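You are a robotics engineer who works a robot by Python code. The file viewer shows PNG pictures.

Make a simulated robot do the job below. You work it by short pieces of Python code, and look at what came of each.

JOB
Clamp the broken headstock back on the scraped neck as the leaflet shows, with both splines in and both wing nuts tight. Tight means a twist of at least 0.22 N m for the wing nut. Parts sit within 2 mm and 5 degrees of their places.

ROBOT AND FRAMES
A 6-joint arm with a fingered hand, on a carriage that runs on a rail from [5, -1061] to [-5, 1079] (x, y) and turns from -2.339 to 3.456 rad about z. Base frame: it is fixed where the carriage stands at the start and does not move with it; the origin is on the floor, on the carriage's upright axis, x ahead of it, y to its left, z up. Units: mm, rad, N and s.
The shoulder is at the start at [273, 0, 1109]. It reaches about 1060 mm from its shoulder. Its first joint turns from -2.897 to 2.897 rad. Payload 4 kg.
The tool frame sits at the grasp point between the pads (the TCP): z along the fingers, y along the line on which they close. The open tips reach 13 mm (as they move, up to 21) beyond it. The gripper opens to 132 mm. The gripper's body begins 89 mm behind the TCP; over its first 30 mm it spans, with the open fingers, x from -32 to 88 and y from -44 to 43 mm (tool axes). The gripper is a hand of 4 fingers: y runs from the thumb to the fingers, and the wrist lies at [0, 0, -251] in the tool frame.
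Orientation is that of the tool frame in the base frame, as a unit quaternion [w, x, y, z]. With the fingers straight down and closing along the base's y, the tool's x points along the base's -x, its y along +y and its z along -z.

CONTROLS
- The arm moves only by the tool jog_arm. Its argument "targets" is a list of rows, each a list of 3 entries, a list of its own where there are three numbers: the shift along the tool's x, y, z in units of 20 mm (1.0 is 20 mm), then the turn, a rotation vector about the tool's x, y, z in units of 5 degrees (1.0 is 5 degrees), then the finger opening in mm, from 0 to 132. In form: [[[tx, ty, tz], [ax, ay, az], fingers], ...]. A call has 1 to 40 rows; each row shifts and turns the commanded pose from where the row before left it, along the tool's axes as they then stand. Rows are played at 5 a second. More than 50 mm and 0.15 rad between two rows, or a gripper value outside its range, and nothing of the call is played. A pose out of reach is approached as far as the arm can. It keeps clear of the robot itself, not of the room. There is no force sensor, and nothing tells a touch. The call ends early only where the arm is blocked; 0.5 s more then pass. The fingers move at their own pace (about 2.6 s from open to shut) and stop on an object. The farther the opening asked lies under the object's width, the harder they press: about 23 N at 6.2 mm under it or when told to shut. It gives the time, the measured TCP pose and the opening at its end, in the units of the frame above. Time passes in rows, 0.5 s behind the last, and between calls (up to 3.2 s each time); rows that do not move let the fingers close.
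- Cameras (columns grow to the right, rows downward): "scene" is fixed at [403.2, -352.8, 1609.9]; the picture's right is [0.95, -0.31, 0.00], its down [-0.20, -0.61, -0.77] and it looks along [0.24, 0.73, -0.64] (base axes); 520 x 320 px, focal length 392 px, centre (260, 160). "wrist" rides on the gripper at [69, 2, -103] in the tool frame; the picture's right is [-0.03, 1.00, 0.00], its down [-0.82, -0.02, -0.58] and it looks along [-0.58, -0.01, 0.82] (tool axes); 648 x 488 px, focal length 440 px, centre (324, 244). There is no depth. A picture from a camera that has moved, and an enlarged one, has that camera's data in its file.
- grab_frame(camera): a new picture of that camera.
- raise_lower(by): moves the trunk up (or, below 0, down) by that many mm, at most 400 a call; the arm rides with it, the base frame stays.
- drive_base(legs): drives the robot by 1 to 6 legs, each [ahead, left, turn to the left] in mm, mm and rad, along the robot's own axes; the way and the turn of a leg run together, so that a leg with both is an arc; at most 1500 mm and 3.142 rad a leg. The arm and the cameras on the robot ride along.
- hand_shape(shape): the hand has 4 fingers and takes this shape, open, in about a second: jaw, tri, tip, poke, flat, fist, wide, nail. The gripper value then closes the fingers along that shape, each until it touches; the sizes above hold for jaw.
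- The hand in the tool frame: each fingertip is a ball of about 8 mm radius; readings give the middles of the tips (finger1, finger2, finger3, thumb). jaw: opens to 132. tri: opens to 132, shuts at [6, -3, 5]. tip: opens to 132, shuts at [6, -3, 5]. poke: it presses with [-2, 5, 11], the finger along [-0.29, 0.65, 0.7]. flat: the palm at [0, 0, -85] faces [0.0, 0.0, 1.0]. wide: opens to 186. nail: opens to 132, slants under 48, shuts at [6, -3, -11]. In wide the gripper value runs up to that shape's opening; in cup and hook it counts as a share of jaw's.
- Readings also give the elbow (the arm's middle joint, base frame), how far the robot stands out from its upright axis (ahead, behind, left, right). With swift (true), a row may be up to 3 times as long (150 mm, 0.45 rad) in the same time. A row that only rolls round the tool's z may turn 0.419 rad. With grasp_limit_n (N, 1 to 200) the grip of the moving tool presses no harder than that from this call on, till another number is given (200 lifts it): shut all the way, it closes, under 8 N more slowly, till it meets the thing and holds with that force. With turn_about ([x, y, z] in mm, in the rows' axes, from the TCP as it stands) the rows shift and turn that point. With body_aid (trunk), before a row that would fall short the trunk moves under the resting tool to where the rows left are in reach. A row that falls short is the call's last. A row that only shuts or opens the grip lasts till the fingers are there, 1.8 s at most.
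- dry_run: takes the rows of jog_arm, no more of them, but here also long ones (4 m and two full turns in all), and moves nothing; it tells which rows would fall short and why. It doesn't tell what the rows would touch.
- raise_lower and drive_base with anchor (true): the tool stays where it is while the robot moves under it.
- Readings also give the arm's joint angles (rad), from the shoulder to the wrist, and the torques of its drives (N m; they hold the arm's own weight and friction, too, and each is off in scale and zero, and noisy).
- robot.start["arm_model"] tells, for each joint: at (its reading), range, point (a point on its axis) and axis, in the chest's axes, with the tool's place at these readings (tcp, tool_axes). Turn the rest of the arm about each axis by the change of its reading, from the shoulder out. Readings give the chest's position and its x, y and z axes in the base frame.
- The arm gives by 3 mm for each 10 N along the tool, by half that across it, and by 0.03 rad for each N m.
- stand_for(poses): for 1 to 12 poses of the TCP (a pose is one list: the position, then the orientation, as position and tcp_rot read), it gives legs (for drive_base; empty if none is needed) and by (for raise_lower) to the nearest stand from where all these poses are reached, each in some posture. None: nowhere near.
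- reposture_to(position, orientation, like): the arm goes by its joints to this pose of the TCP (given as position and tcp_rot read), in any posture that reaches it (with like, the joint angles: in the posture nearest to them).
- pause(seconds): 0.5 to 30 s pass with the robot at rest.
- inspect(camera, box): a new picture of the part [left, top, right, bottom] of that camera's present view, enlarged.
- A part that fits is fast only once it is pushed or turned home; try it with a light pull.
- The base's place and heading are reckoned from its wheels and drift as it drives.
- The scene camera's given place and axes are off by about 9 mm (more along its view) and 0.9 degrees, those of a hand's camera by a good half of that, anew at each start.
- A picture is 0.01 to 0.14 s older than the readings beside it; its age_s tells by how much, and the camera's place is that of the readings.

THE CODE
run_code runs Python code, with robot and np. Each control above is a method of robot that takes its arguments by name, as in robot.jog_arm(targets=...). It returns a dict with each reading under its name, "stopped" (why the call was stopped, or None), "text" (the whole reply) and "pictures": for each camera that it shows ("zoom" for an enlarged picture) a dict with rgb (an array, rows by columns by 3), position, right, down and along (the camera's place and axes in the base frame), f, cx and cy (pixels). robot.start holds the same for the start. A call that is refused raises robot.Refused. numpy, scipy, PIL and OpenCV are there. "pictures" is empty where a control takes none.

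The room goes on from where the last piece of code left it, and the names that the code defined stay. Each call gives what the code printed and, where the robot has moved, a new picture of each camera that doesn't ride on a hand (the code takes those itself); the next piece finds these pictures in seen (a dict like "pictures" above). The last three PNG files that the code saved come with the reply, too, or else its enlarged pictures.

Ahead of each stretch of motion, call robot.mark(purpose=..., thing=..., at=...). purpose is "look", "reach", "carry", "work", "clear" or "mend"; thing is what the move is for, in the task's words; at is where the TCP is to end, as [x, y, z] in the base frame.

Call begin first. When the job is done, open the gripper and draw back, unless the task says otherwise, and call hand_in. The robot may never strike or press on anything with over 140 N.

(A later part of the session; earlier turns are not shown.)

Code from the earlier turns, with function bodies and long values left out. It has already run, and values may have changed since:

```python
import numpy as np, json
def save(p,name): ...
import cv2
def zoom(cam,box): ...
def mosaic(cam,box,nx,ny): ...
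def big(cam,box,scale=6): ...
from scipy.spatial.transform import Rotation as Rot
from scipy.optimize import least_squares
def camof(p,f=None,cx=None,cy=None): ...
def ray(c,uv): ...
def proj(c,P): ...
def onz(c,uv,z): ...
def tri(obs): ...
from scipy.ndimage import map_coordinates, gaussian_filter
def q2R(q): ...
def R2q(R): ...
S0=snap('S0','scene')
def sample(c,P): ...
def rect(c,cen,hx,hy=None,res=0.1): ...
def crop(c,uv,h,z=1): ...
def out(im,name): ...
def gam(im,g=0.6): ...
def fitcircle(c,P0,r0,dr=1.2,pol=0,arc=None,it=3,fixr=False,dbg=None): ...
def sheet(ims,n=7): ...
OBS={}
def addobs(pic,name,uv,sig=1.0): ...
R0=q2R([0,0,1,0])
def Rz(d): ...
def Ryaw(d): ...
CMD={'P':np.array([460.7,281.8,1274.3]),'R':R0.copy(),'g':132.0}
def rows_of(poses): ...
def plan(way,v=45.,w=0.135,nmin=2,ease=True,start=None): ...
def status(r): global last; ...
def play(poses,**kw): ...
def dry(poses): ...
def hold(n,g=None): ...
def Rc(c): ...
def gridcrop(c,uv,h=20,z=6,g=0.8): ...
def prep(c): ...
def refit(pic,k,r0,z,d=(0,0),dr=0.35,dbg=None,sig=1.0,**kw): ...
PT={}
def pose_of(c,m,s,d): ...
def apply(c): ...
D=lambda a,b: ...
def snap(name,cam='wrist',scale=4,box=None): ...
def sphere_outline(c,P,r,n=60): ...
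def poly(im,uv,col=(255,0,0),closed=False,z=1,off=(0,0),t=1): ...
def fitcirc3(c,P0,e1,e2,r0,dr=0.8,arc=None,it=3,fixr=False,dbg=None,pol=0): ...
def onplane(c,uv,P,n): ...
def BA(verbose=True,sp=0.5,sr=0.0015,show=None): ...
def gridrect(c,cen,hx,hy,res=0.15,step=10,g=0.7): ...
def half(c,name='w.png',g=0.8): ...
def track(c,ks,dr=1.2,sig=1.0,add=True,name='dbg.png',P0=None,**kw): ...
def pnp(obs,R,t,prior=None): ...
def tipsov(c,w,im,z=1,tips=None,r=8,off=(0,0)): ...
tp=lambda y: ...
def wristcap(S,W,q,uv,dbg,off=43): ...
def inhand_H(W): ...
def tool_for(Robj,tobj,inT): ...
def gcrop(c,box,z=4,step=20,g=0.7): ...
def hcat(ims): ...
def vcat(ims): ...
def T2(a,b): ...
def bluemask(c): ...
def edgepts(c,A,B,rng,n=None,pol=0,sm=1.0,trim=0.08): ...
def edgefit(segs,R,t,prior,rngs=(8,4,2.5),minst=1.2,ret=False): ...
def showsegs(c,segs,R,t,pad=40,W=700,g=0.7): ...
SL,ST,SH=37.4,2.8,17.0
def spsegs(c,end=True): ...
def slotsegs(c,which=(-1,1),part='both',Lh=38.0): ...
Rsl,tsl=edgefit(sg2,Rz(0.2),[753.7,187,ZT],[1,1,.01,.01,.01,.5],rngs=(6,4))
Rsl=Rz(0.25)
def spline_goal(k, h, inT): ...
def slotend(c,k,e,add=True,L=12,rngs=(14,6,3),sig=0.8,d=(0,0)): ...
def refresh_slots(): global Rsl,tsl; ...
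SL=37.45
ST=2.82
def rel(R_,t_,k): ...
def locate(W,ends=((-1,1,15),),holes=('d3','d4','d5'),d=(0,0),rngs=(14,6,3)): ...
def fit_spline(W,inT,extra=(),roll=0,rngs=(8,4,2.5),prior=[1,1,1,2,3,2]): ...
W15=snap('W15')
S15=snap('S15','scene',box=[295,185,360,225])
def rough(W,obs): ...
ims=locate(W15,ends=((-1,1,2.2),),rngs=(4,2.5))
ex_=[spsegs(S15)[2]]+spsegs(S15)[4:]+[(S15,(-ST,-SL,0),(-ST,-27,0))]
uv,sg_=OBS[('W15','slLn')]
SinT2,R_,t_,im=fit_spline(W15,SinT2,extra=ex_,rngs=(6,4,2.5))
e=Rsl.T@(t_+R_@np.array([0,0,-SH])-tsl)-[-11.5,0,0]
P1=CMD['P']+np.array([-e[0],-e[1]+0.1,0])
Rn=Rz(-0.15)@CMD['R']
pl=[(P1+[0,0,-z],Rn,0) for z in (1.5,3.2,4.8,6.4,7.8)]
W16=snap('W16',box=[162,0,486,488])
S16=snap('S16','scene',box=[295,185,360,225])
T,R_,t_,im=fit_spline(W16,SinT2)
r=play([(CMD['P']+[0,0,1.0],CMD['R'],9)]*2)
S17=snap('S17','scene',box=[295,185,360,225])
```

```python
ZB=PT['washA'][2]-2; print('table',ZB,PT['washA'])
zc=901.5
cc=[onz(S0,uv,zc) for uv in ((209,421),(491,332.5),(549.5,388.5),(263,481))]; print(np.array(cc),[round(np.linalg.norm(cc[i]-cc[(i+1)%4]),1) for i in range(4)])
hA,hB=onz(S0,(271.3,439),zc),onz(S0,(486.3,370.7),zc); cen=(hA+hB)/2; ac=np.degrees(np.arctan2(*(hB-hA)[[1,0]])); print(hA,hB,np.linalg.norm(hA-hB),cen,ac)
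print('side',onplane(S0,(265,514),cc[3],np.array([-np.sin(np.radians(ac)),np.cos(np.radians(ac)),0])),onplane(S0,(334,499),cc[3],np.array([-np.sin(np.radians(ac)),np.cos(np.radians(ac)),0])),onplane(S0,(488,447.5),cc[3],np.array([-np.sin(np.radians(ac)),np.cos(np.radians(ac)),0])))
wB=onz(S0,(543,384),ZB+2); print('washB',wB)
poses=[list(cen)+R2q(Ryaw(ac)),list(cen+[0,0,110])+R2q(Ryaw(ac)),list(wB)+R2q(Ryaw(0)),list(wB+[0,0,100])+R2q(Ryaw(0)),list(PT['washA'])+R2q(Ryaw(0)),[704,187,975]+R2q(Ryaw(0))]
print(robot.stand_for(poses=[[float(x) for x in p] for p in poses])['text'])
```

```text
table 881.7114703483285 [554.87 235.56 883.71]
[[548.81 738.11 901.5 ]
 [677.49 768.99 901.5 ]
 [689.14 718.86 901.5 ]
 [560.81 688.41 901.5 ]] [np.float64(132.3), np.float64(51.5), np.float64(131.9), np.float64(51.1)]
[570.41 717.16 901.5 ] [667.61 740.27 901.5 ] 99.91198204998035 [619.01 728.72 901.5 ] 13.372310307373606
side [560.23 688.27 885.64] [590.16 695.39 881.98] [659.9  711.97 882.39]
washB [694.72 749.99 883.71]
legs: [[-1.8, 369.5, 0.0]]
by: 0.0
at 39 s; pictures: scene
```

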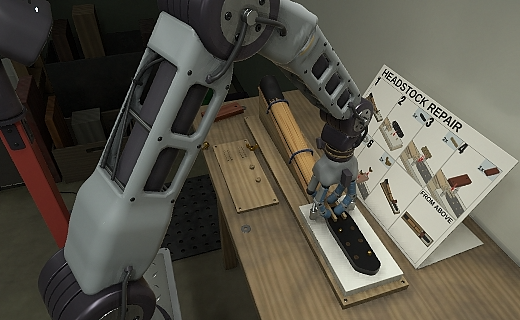

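```python
P=CMD['P'].copy()
robot.mark(purpose='clear',thing='spline',at=[725,215,1020])
r=play(plan([(P+[0,0,30],None,10),(P+[-2,3,52],Ryaw(-88),14),([722,215,1020],Ryaw(-80),24)],v=[18,22,25]))
b0=np.array(r['robot x, y, heading']); c0=np.array(r['chest position']); p0=robot.grab_frame(camera='wrist')['pictures']['wrist']['position']
S18=snap('S18','scene',box=[295,185,360,225])
robot.mark(purpose='reach',thing='caul',at=[619,729,897])
r=robot.drive_base(legs=[[-0.45,95,0]]); print(r['text'])
b1=np.array(r['robot x, y, heading']); print(b0,b1,np.array(r['chest position'])-c0,robot.grab_frame(camera='wrist')['pictures']['wrist']['position']-p0)
last=r
```

```text
t=40.9 stop=None P=[ 722.3  214.5 1018.4] dP=[ 0.3 -0.5 -1.6] dR=[-0.22 -0.26 -0.02] w=25.2 q=[-0.449, 0.368, 0.0, 1.93, -0.005, 0.841, 0.278]
t: 42.2
position: [721.0, 308.7, 1018.8]
tcp_rot: [0.002, 0.643, 0.766, 0.0]
grip_width: 25.2
shape: jaw
fingertips: [[17.4, 20.1, 5.0], [-17.4, 19.6, 5.1], [-18.3, -20.9, 4.3], [17.5, -20.0, 4.7]]
joint angles: [-0.449, 0.368, 0.0, 1.93, -0.003, 0.841, 0.278]
joint torques: [-0.47, -19.72, -0.62, -7.2, 0.06, -0.03, 0.03]
elbow: [444.2, 175.4, 1491.2]
trunk travel left (down, up): [-425.0, 203.0]
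robot x, y, heading: [0.8, 91.1, 0.007]
stands out: [785.0, 300.0, 1217.0, 1384.0]
chest position: [271.5, 93.7, 1109.6]
chest axes: [[1.0, 0.0001, 0.0], [-0.0001, 1.0, 0.0], [0.0, 0.0, 1.0]]
[-0.2 -0.7 -0. ] [ 0.8  91.1   0.01] [-1.3 94.   0.5] [ 0.8 94.1  0.3]
at 42 s; pictures: scene, 435_zoom.png
```

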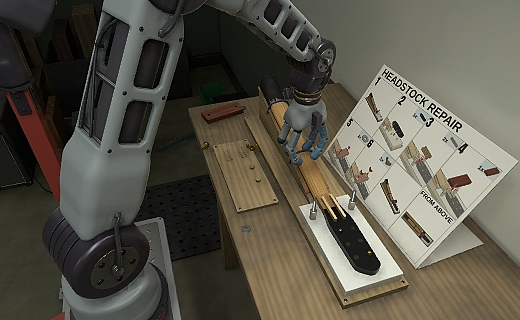

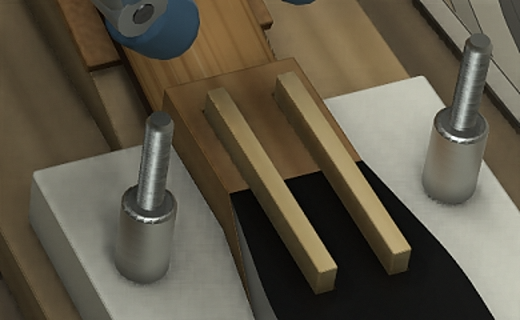

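```python
CMD['P']=CMD['P']+np.array([-0.45,94.1,0])
W19=snap('W19'); half(W19); print(W19['TP']-CMD['P'])
for k in ['studL','studR','pin1','pin2','d3','d4']: print(k,proj(W19,PT[k])/2)
```

```text
[ 0.01 -0.36  0.92]
studL [501.24 791.67]
studR [885.64 825.15]
pin1 [610.88 822.28]
pin2 [664.79 938.17]
d3 [599.45 864.43]
d4 [680.76 871.02]
at 42 s; pictures: w.png
```

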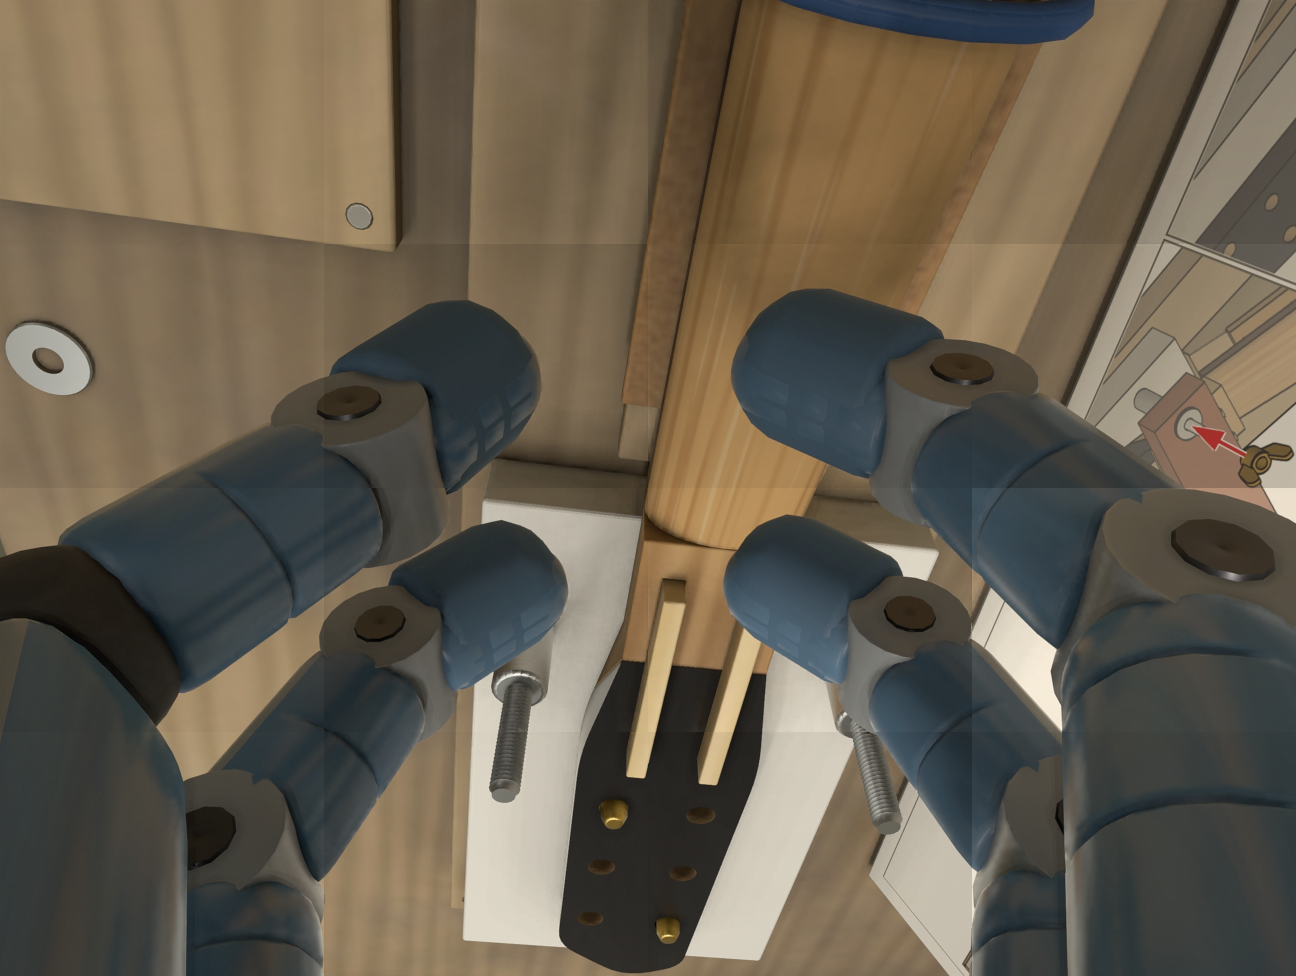

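```python
rough(W19,{'studL':(503,794),'studR':(889,827.5),'d3':(600.5,866.7),'d4':(683,873),'scr2':(359,215.5),'washA':(48,359)})
track(W19,['studL','studR','d3','d4','d5','scr2','washA'],dr=.5,sig=1.5); BA(verbose=False,show=['studL','studR','washA'])
Gc=cen+[0,0,-3.0]
pl=plan([([665,430,1030],Ryaw(-45),45),(Gc+[2,-25,85],Ryaw(ac),66),(Gc+[0,0,48],None,66)],v=[45,45,25]); dry(pl)
r=play(pl)
W20=snap('W20'); half(W20); print(W20['TP']-CMD['P'])
```

```text
cost 37.0 mount [4.07 0.34 6.18] [-0.1  -0.28 -0.23] sd [0.3  0.33 0.68] [0.07 0.06 0.09] scene [-4.34 -4.82  4.59] [-0.34  0.1   0.39] h [  8.2   66.   -16.84]
W19 rms 0.76 worst d3 1.2 (array([-0.28, -0.04, -0.53]), array([ 0.04,  0.  , -0.06]))
studL [ 0.14 -0.66  0.  ] 2.96 0.011
studR [ 0.25 -0.26  0.  ] 2.95 0.02
d3 [ 0.14 -0.28  0.  ] 4.99 0.021
d4 [ 0.17 -0.23  0.  ] 4.99 0.023
d5 [ 0.18 -0.32  0.  ] 4.98 0.022
scr2 [ 0.03 -0.24  0.  ] 3.53 0.019
washA [ 0.25 -0.34  0.  ] 11.95 0.026
cost 37.4 mount [4.07 0.32 6.17] [-0.13 -0.28 -0.21] sd [0.3  0.33 0.68] [0.07 0.06 0.09] scene [-4.9  -4.89  4.21] [-0.32  0.06  0.38] h [  8.13  66.05 -16.77]
W19 rms 0.36 worst studR 0.5 (array([-0.39,  0.21, -0.59]), array([ 0.03, -0.02, -0.08]))
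washA [555.07 235.64 883.69] [0.33 0.38 0.76]
studL [704.1  187.12 982.88] [0.29 0.32 0.73]
studR [804.12 187.71 982.87] [0.3  0.39 0.73]
16 every row is in reach
fingertips at the last pose, as now bent (base frame): [[597.0, 744.0, 939.0], [632.0, 752.0, 939.0], [641.0, 713.0, 939.0], [606.0, 705.0, 939.0]]
t=45.9 stop=None P=[618.7 729.6 944.9] dP=[-0.31  0.88 -1.6 ] dR=[-0.07 -0.35 -0.4 ] w=65.6 q=[-1.072, 0.949, 0.0, 1.073, -0.003, 1.119, -0.726]
[-0.22  0.02 -0.14]
at 46 s; pictures: scene, dbg.png, w.png
```

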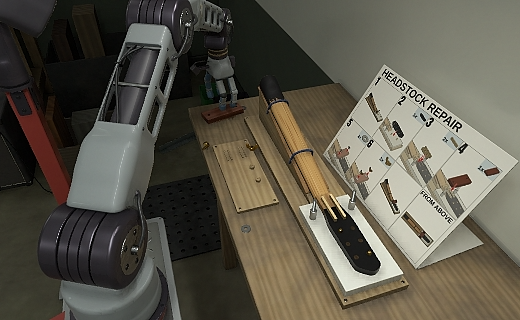

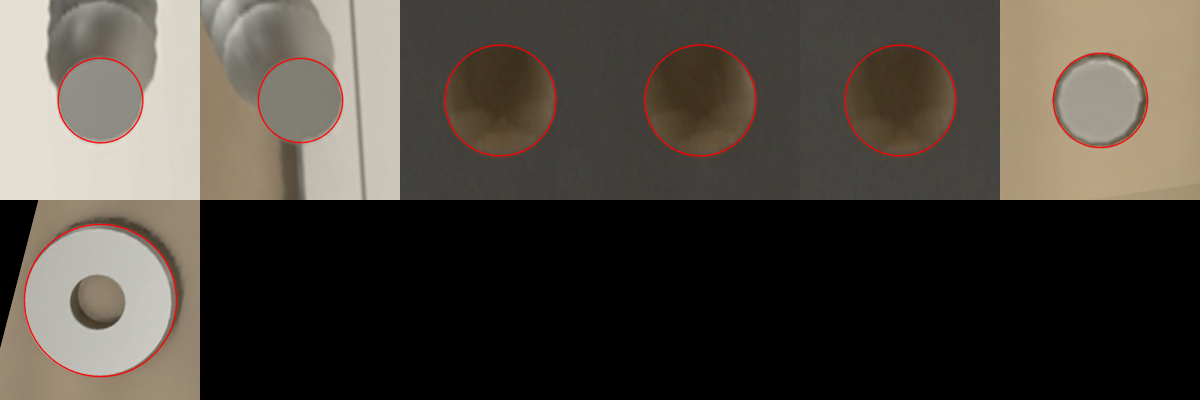

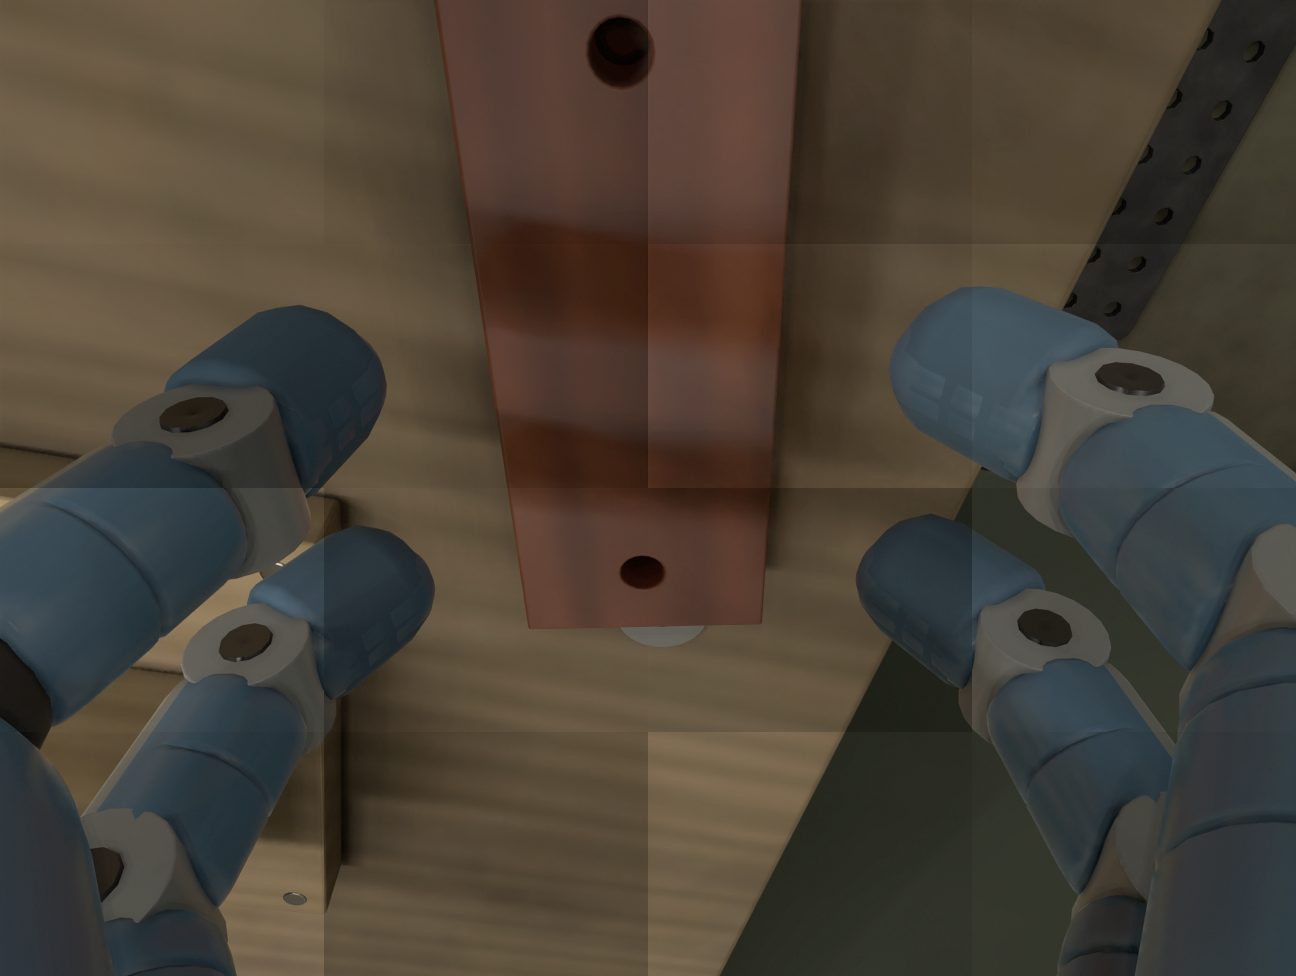

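```python
def line(A,B,n=20,trim=0.05):
    A,B=np.array(A,float),np.array(B,float); s=np.linspace(trim,1-trim,n); d=(B-A)/np.linalg.norm(B-A); return A+np.outer(s,B-A),np.tile(d,(n,1))
def circ(C,r,a0=0,a1=360,n=40):
    th=np.radians(np.linspace(a0,a1,n,endpoint=(a1-a0)<360)); return np.array(C,float)+r*np.stack([np.cos(th),np.sin(th),0*th],1),np.stack([-np.sin(th),np.cos(th),0*th],1)
def findedges(c,P,T,rng,sm=1.0,pol=0):
    U=proj(c,P); d=proj(c,P+T*0.05)-U; d/=np.linalg.norm(d,axis=1)[:,None]; nn=np.stack([-d[:,1],d[:,0]],1); n=len(P)
    o=np.arange(-rng,rng+.01,.25); al=np.linspace(-1.5,1.5,3)
    Q=U[:,None,None,:]+al[None,:,None,None]*d[:,None,None,:]+o[None,None,:,None]*nn[:,None,None,:]-0.5
    H,W=c['rgb'].shape[:2]
    im=cv2.remap(c['rgb'],Q[...,0].reshape(-1,len(o)).astype(np.float32),Q[...,1].reshape(-1,len(o)).astype(np.float32),cv2.INTER_LINEAR).astype(float).reshape(n,3,len(o),3).mean(1)
    g=np.gradient(gaussian_filter(im,(0,4*sm,0),mode='nearest'),axis=1)*4
    g=np.linalg.norm(g,axis=2) if pol==0 else pol*g.sum(2)
    i=g.argmax(1); E=U+o[i][:,None]*nn; st=g.max(1)
    ok=(E[:,0]>3)&(E[:,0]<W-3)&(E[:,1]>3)&(E[:,1]<H-3)&(i>1)&(i<len(o)-2)
    Ei=np.clip(E.astype(int),0,[W-1,H-1]); ok&=bluemask(c)[Ei[:,1],Ei[:,0]]==0
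    tw,th=(648,488) if c['cam']=='wrist' else (520,320)
    ok&=~((np.abs(nn[:,0])>.8)&(np.abs((E[:,0]+tw/2)%tw-tw/2)<1.5)); ok&=~((np.abs(nn[:,1])>.8)&(np.abs((E[:,1]+th/2)%th-th/2)<1.5))
    return ok,E,nn,st
def curvefit(cv,R,t,prior,rngs=(12,6,3,2.5),minst=0.8,quiet=False):
    """cv: list of (cam,(points,tangents)) in object axes"""
    R_,t_=R.copy(),np.array(t,float); pr=np.r_[prior[:3],np.radians(prior[3:])]; x=np.zeros(6)
    def pose(x): return R_@Rot.from_rotvec(x[3:]).as_matrix(),t_+R_@x[:3]
    for rng in rngs:
        R,t=pose(x); M=[]
        for it in cv:
            c,(P,T)=it[0],it[1]
            ok,E,nn,st=findedges(c,P@R.T+t,T@R.T,max(2,rng*(1 if c['cam']=='wrist' else .5)),pol=it[2] if len(it)>2 else 0); ok&=st>minst
            M.append((c,P[ok],E[ok],nn[ok]))
        def f(x,det=False):
            R,t=pose(x); o=[((E-proj(c,P@R.T+t))*nn).sum(1) for c,P,E,nn in M]
            if det: return o
            e=np.concatenate(o)/max(1,rng/5); return np.r_[np.sign(e)*np.sqrt(np.log1p(e*e)),x/pr]
        x=least_squares(f,x,x_scale=pr).x
    R,t=pose(x)
    if not quiet: print('curves',[(len(e),round(float(np.median(e)),1),round(float(np.median(np.abs(e))),1)) if len(e) else (0,) for e in f(x,True)],'shift',x[:3],np.degrees(x[3:]))
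    return R,t
def showcv(c,cv,R,t,pad=30,W=700,g=0.7,H=900):
    S=[proj(c,it[1][0]@R.T+t) for it in cv if it[0] is c]
    U=np.vstack(S); Hh,Ww=c['rgb'].shape[:2]; l,tp_=np.maximum(U.min(0)-pad,0).astype(int); r_,b=np.minimum(U.max(0)+pad,[Ww,Hh]).astype(int)
    z=min(W/(r_-l),H/(b-tp_),8); im=gam(cv2.resize(c['rgb'][tp_:b,l:r_],None,fx=z,fy=z,interpolation=cv2.INTER_CUBIC if z>1 else cv2.INTER_AREA),g).copy(); ov=im.copy()
    for s in S: poly(ov,s,z=z,off=(l,tp_),col=(0,255,0))
    return cv2.addWeighted(im,.4,ov,.6,0)
eul=lambda R:Rot.from_matrix(R).as_euler('xyz',degrees=True)
for P in (hA,hB): print(fitcircle(W20,P,5,dr=1.8))
CL,CW,CR=66,25.6,4.9
def caulcv(c,sides=True):
    s=[(c,circ((-50,0,0),CR)),(c,circ((50,0,0),CR)),(c,line((CL,-CW,0),(CL,CW,0)))]
    if sides: s+=[(c,line((-CL,-CW,0),(CL,-CW,0),40)),(c,line((-CL,CW,0),(CL,CW,0),40))]
    return s
cv=caulcv(W20)+caulcv(S0)
Rc_,tc_=curvefit(cv,Rz(ac),cen,[2,2,2,.5,.5,1],rngs=(20,12,6,4)); print(eul(Rc_),tc_,W20['tR'].T@(tc_-W20['tP']),eul(W20['tR']@R0.T))
out(hcat([showcv(W20,cv,Rc_,tc_),showcv(S0,cv,Rc_,tc_)]),'a.png')
```

```text
(array([570.52, 715.46, 901.5 ]), np.float64(4.858972197504857), np.float64(0.05937246998064527))
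(array([668.37, 738.67, 901.5 ]), np.float64(4.72093669806496), np.float64(0.0208315294125887))
curves [(38, -0.9, 1.0), (40, -1.0, 1.0), (20, -1.3, 1.3), (39, 0.0, 0.2), (38, -0.2, 0.5), (40, -0.5, 0.5), (40, -0.7, 0.7), (20, 0.5, 0.5), (40, -0.0, 0.2), (40, -0.3, 0.3)] shift [-0.44 -1.58  1.17] [0.48 0.18 0.06]
[ 0.48  0.18 13.44] [618.94 727.08 902.67] [ 0.32 -1.55 43.69] [-0.12 -0.13 13.17]
at 46 s; pictures: a.png
```

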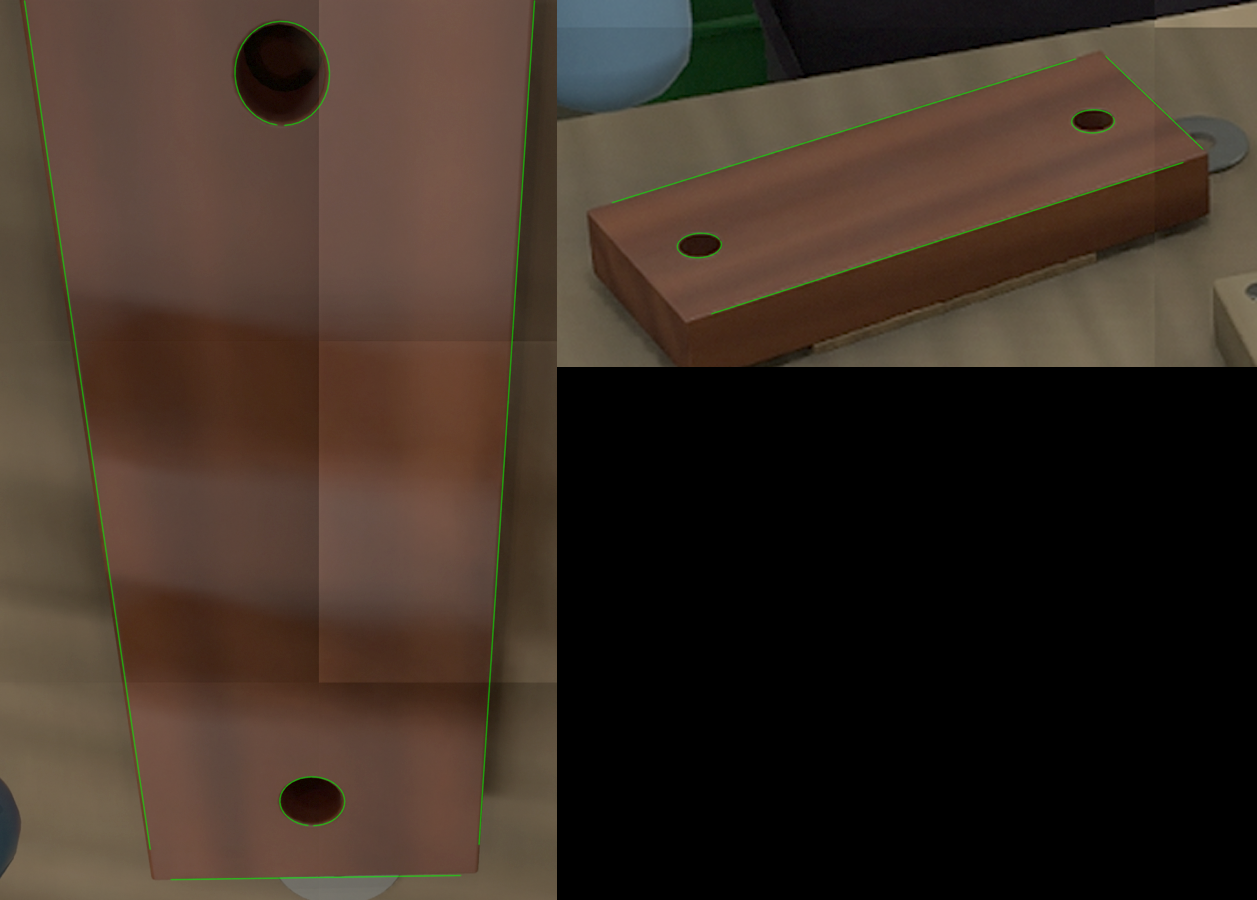

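```python
CR,CW=4.78,25.8
Pg=CMD['P']+W20['tR']@np.array([0.3,-1.5,0])+[0,0,-46.0]
r=play(plan([(Pg,Rz(0.25)@CMD['R'],63)],v=13))
r=play(hold(1,43),grasp_limit_n=200)
W21=snap('W21',scale=2)
cv=caulcv(W21)
Rc_,tc_=curvefit(cv,Rc_,tc_,[2,2,2,1,1,1],rngs=(14,8,4,3)); CinT=(W21['tR'].T@Rc_,W21['tR'].T@(tc_-W21['tP'])); print(eul(Rc_),tc_,CinT[1])
half(W21)
```

```text
t=47.4 stop=None P=[618.9 728.1 897.4] dP=[-0.16  0.91 -3.1 ] dR=[ 0.03 -0.23  0.05] w=63.1 q=[-1.072, 0.997, 0.0, 1.108, -0.003, 1.037, -0.735]
t=48.9 stop=None P=[618.8 728.1 897.3] dP=[-0.26  0.91 -3.2 ] dR=[ 0.03 -0.23  0.05] w=46.9 q=[-1.072, 0.997, 0.0, 1.108, -0.003, 1.035, -0.735]
curves [(40, -0.8, 1.0), (40, -0.5, 0.5), (20, -0.2, 0.2), (35, 0.2, 0.2), (36, -0.2, 0.7)] shift [-0.63  0.17 -0.01] [-0.56 -0.38 -0.03]
[-0.08 -0.19 13.41] [618.29 727.09 902.66] [-0.81 -0.01 -3.21]
at 49 s; pictures: scene, w.png
```

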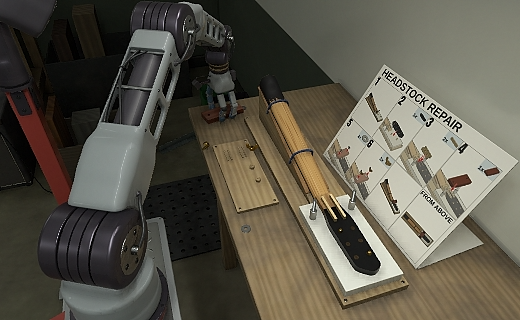

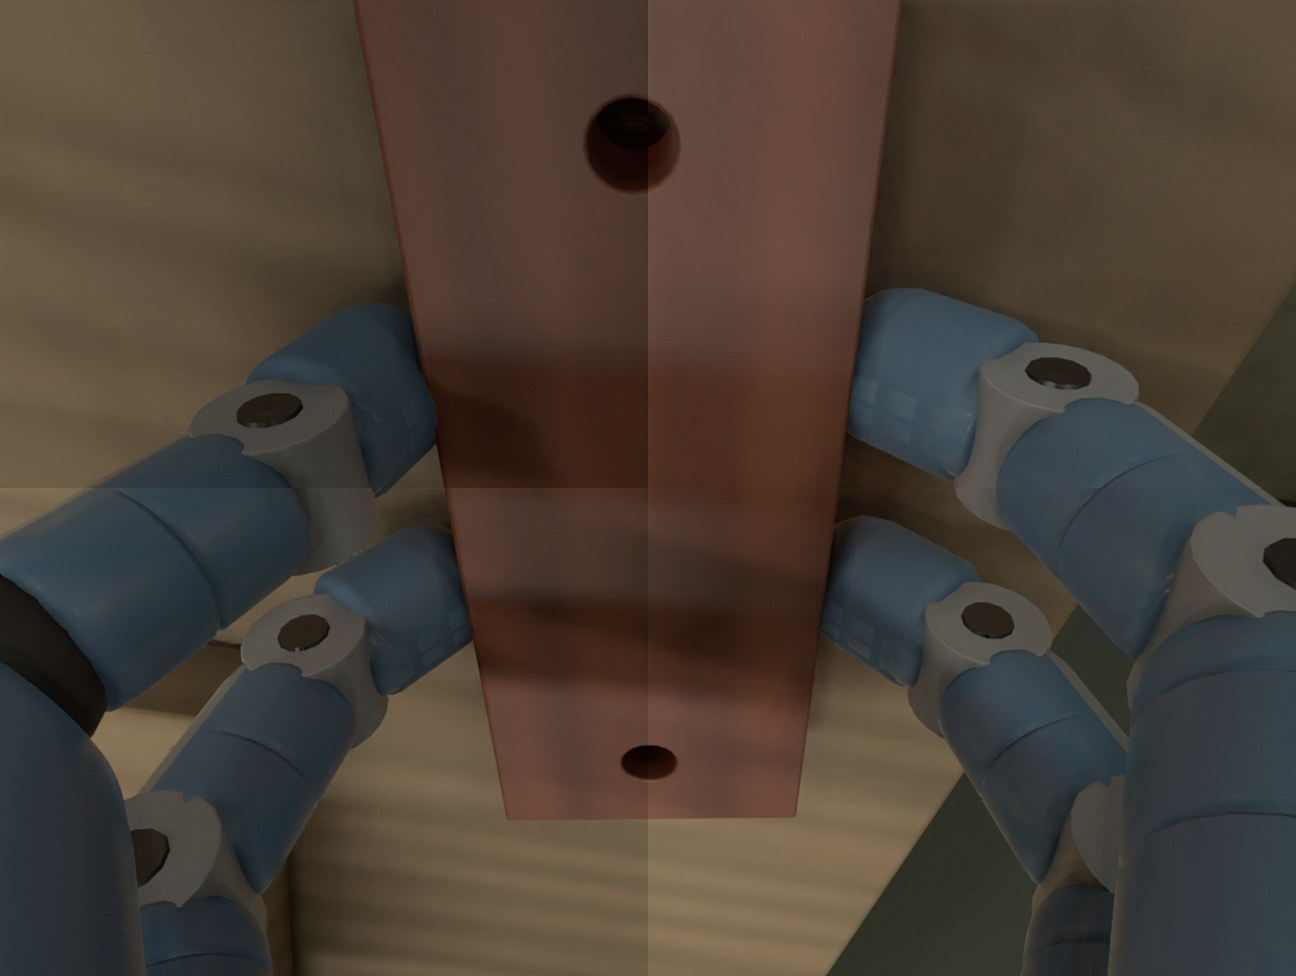

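```python
SM=(PT['studL']+PT['studR'])/2; dS=PT['studR']-PT['studL']; aS=np.degrees(np.arctan2(dS[1],dS[0])); print(SM,aS)
Pf,Rf=tool_for(Rz(aS),SM+[0,0,17+4.5],CinT); print(Pf,eul(Rf@R0.T))
Pf=Pf-[0.1,-0.1,0.2]
robot.mark(purpose='carry',thing='caul',at=(Pf-[0,0,36]).tolist())
P=CMD['P'].copy()
pl=plan([(P+[0,-2,35],None,None),([622,610,985],Ryaw(10),None),([645,390,1022],Ryaw(4),None),([735,215,1024],Rf,None),(Pf+[-1,1,12],Rf,None),(Pf,Rf,None)],v=[18,38,42,38,20,10])
r=play(pl)
W22=snap('W22'); half(W22); print(W22['TP']-CMD['P'])
S22=snap('S22','scene',box=[295,165,360,245])
out(gam(cv2.resize(S22['rgb'],None,fx=1.6,fy=1.6,interpolation=cv2.INTER_CUBIC)),'a.png')
```

```text
[754.11 187.41 982.87] 0.33578277708458837
[ 753.3   187.41 1001.16] [-0.08 -0.01  0.6 ]
t=53.6 stop=None P=[751.8 187.2 999.9] dP=[-1.4  -0.31 -1.06] dR=[ 0.08 -0.22 -0.03] w=47.4 q=[-0.192, 0.379, 0.0, 1.977, -0.002, 0.784, -1.388]
[-0.87  0.53  0.01]
at 54 s; pictures: scene, w.png, a.png
```

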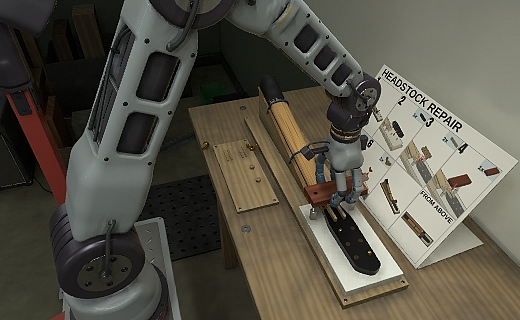

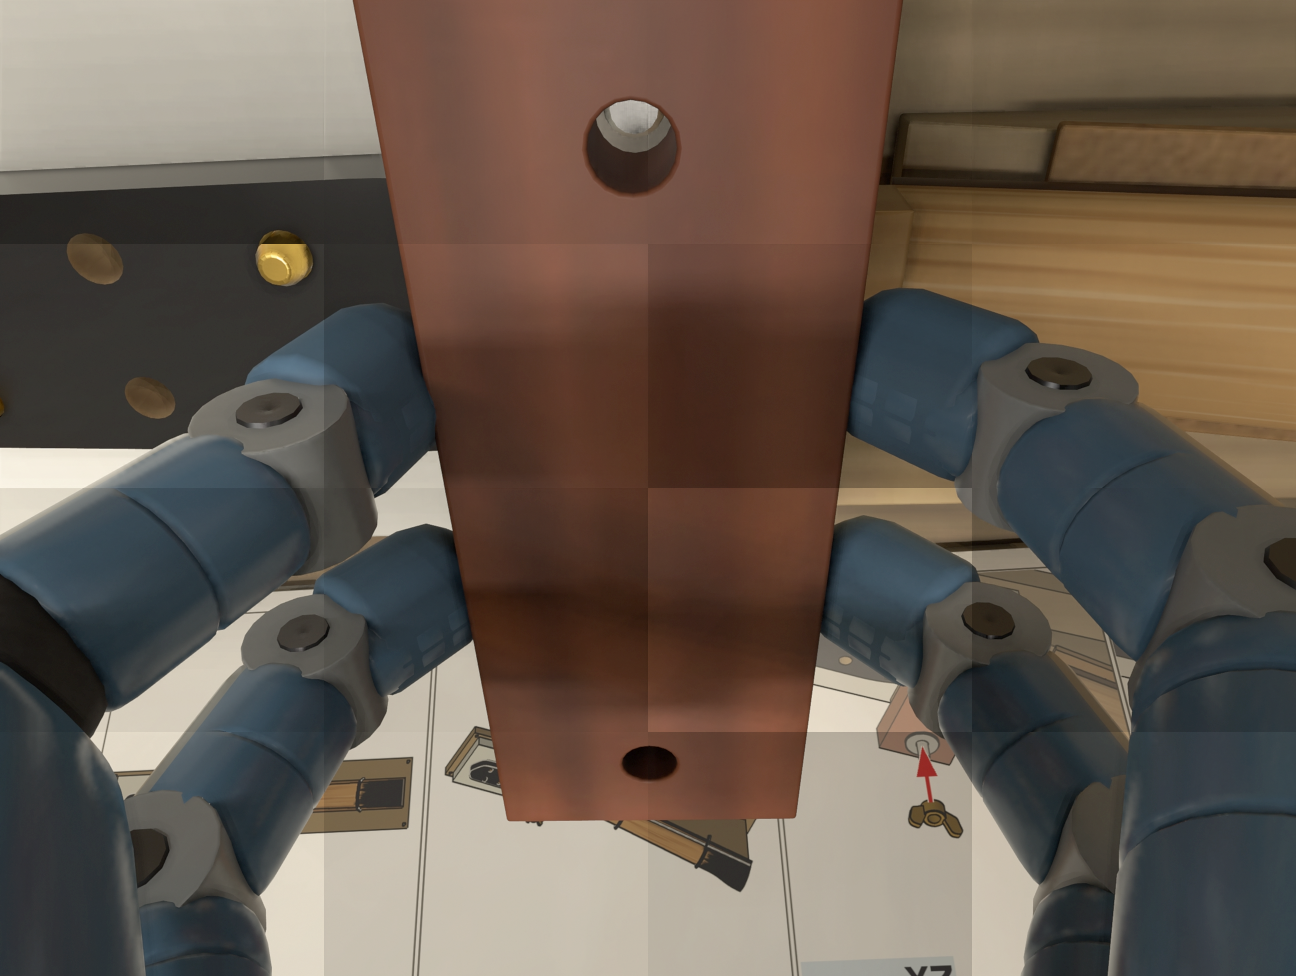

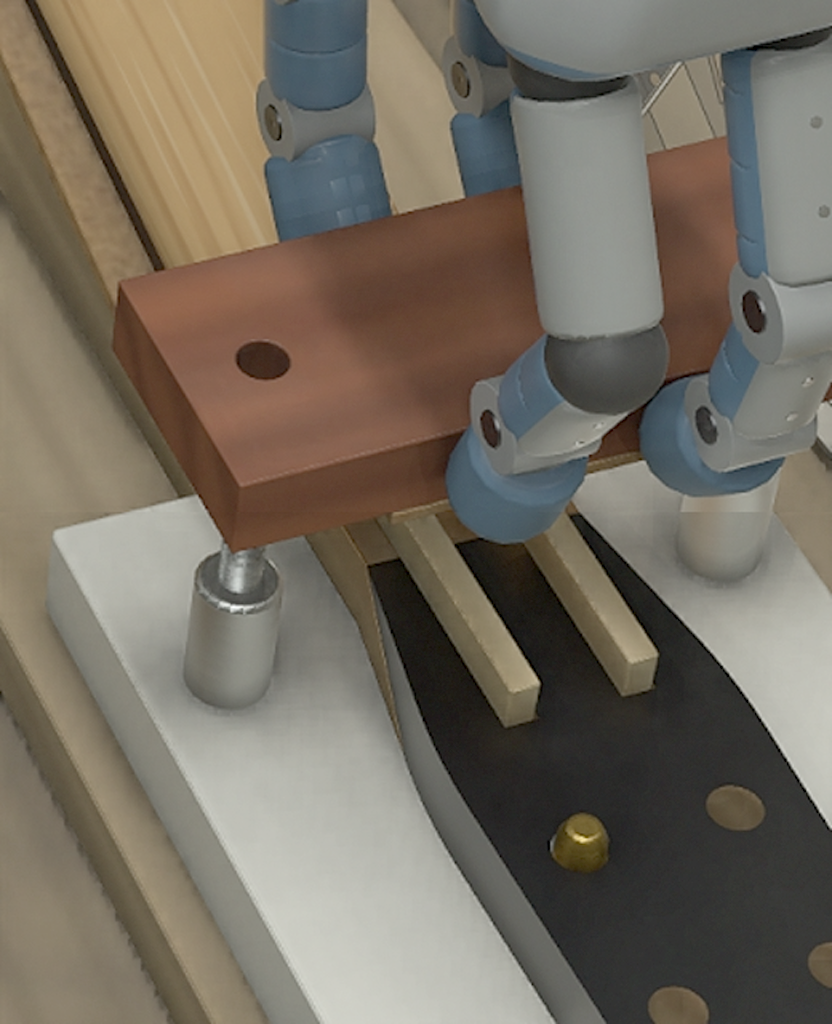

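```python
rough(W22,{'d3':(95,258.5),'d4':(150,398),'pin1':(277,268)})
track(W22,['d3','d4'],dr=.6,sig=1.5,name=None); track(W22,['pin1'],dr=.3,sig=3,name=None,fixr=True); 
dbg=[]; P,r_,res=fitcircle(W22,PT['studL'],2.95,dr=0.9,arc=(-100,100),fixr=True,dbg=dbg); print(P-PT['studL'],res); addobs('W22','studL',proj(W22,P),2)
BA(verbose=False)
cv=caulcv(W22)+[(S22,circ((-50,0,0),CR)),(S22,line((-CL,-CW,0),(-CL,CW,0))),(S22,line((-CL,-CW,0),(-30,-CW,0))),(S22,line((-CL,CW,0),(-40,CW,0)))]
Rc_,tc_=curvefit(cv,W22['tR']@CinT[0],W22['tP']+W22['tR']@CinT[1],[2,2,2,1,1,1],rngs=(14,8,4,3)); CinT=(W22['tR'].T@Rc_,W22['tR'].T@(tc_-W22['tP'])); print(eul(Rc_),tc_,CinT[1])
eL=tc_+Rc_@np.array([-50,0,-17])-PT['studL']; eR=tc_+Rc_@np.array([50,0,-17])-PT['studR']; print(eL,eR)
out(hcat([dbg[0],showcv(W22,cv,Rc_,tc_),showcv(S22,cv,Rc_,tc_)]),'a.png')
```

```text
cost 41.4 mount [4.27 0.03 6.16] [-0.16 -0.29 -0.25] sd [0.26 0.3  0.68] [0.07 0.06 0.08] scene [-4.78 -5.07  3.88] [-0.3   0.05  0.42] h [  7.99  66.16 -16.61]
W22 rms 1.09 worst pin1 1.7 (array([ 0.11, -0.72, -0.11]), array([0.01, 0.01, 0.02]))
d3 [ 0.16 -0.08  0.  ] 4.96 0.01
d4 [ 0.08 -0.05  0.  ] 4.97 0.001
pin1 [-0.01 -0.21  0.  ] 2.45 0.027
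[ 0.19 -0.67  0.  ] 0.020453424201850146
cost 39.0 mount [4.15 0.24 6.16] [-0.12 -0.27 -0.23] sd [0.25 0.28 0.68] [0.06 0.06 0.08] scene [-4.66 -4.99  4.06] [-0.31  0.06  0.4 ] h [  8.06  66.1  -16.68]
W22 rms 0.97 worst pin1 1.9 (array([-0.09, -0.35,  0.27]), array([-0.03,  0.01, -0.02]))
curves [(40, -0.7, 1.0), (40, -0.9, 0.9), (20, -0.2, 0.3), (32, 0.7, 0.7), (32, -0.8, 0.8), (40, -0.2, 0.7), (20, -0.7, 0.7), (20, 0.8, 0.8), (20, 0.2, 0.2)] shift [ 0.22 -0.05 -0.07] [ 0.18 -0.02  0.08]
[ 0.27 -0.23  0.52] [ 753.26  187.64 1004.38] [-1.03 -0.06 -3.13]
[-0.71  0.05  4.37] [-0.73  0.31  4.79]
at 54 s; pictures: a.png
```

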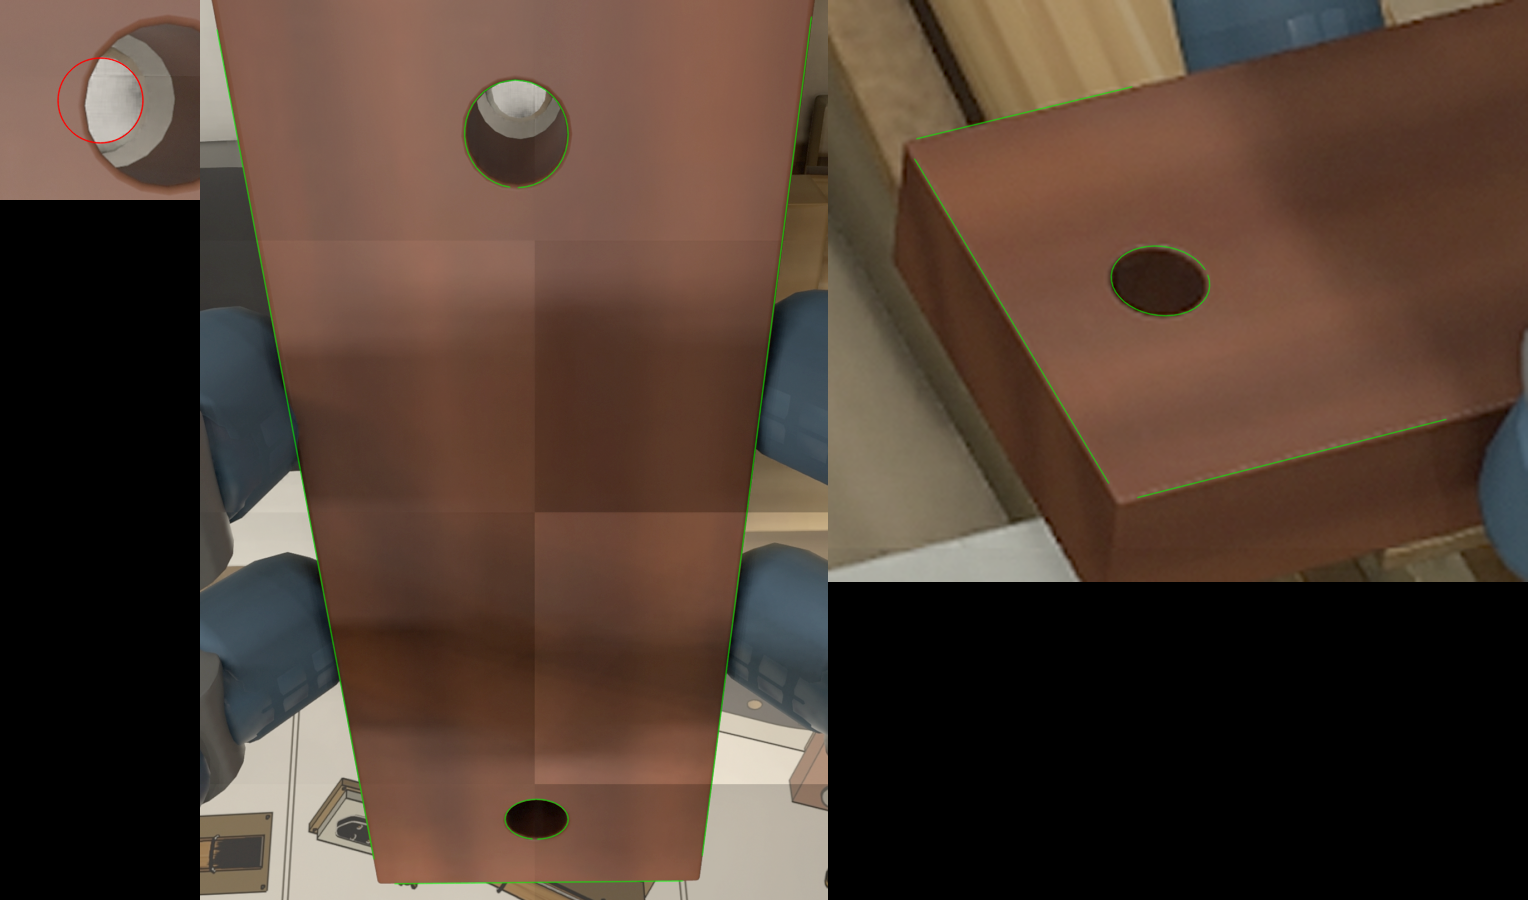

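```python
del OBS[('W22','pin1')]; del OBS[('W22','studL')]; BA(verbose=False)
P1=CMD['P']+[0.6,-0.15,0]; Rn=Rz(-0.15)@CMD['R']
pl=[(P1+[0,0,-z],Rn,43) for z in (2,5,9,15,22,28,32.5,35.0,36.4)]
r=play(pl); print(r['joint torques'])
W23=snap('W23'); half(W23); print(W23['TP']-CMD['P'])
S23=snap('S23','scene',box=[295,165,360,245])
cv=caulcv(W23)[1:]+[(S23,line((-CL,-CW,0),(-CL,CW,0))),(S23,line((-CL,-CW,0),(-30,-CW,0))),(S23,line((-CL,CW,0),(-40,CW,0)))]
Rc_,tc_=curvefit(cv,W23['tR']@CinT[0],W23['tP']+W23['tR']@CinT[1],[2,2,2,1,1,1],rngs=(14,8,4,3)); print(eul(Rc_),tc_,W23['tR'].T@(tc_-W23['tP']))
out(gam(cv2.resize(S23['rgb'],None,fx=1.6,fy=1.6,interpolation=cv2.INTER_CUBIC)),'a.png')
```

```text
cost 38.1 mount [4.18 0.23 6.16] [-0.13 -0.27 -0.24] sd [0.26 0.3  0.68] [0.07 0.06 0.08] scene [-4.64 -4.97  4.11] [-0.31  0.06  0.41] h [  8.07  66.1  -16.68]
W22 rms 0.11 worst d4 0.1 (array([-0.07, -0.38,  0.16]), array([-0.02,  0.  , -0.01]))
t=55.6 stop=None P=[753.5 186.7 963.4] dP=[-0.3  -0.66 -1.16] dR=[ 0.08 -0.1   0.12] w=47.4 q=[-0.192, 0.438, 0.0, 2.002, -0.002, 0.7, -1.388]
[-0.34, -20.37, -0.67, -6.78, 0.0, -0.03, 0.02]
[-1.1   0.08  0.19]
curves [(40, 0.8, 1.0), (20, -0.4, 0.4), (32, 0.3, 0.5), (34, -0.3, 1.3), (20, 0.4, 0.4), (20, 0.1, 0.1), (20, -0.5, 0.5)] shift [0.26 0.03 0.22] [-0.03  0.35 -0.09]
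[0.15 0.12 0.54] [753.97 187.43 968.11] [-1.29 -0.03 -3.35]
at 56 s; pictures: scene, w.png, a.png
```

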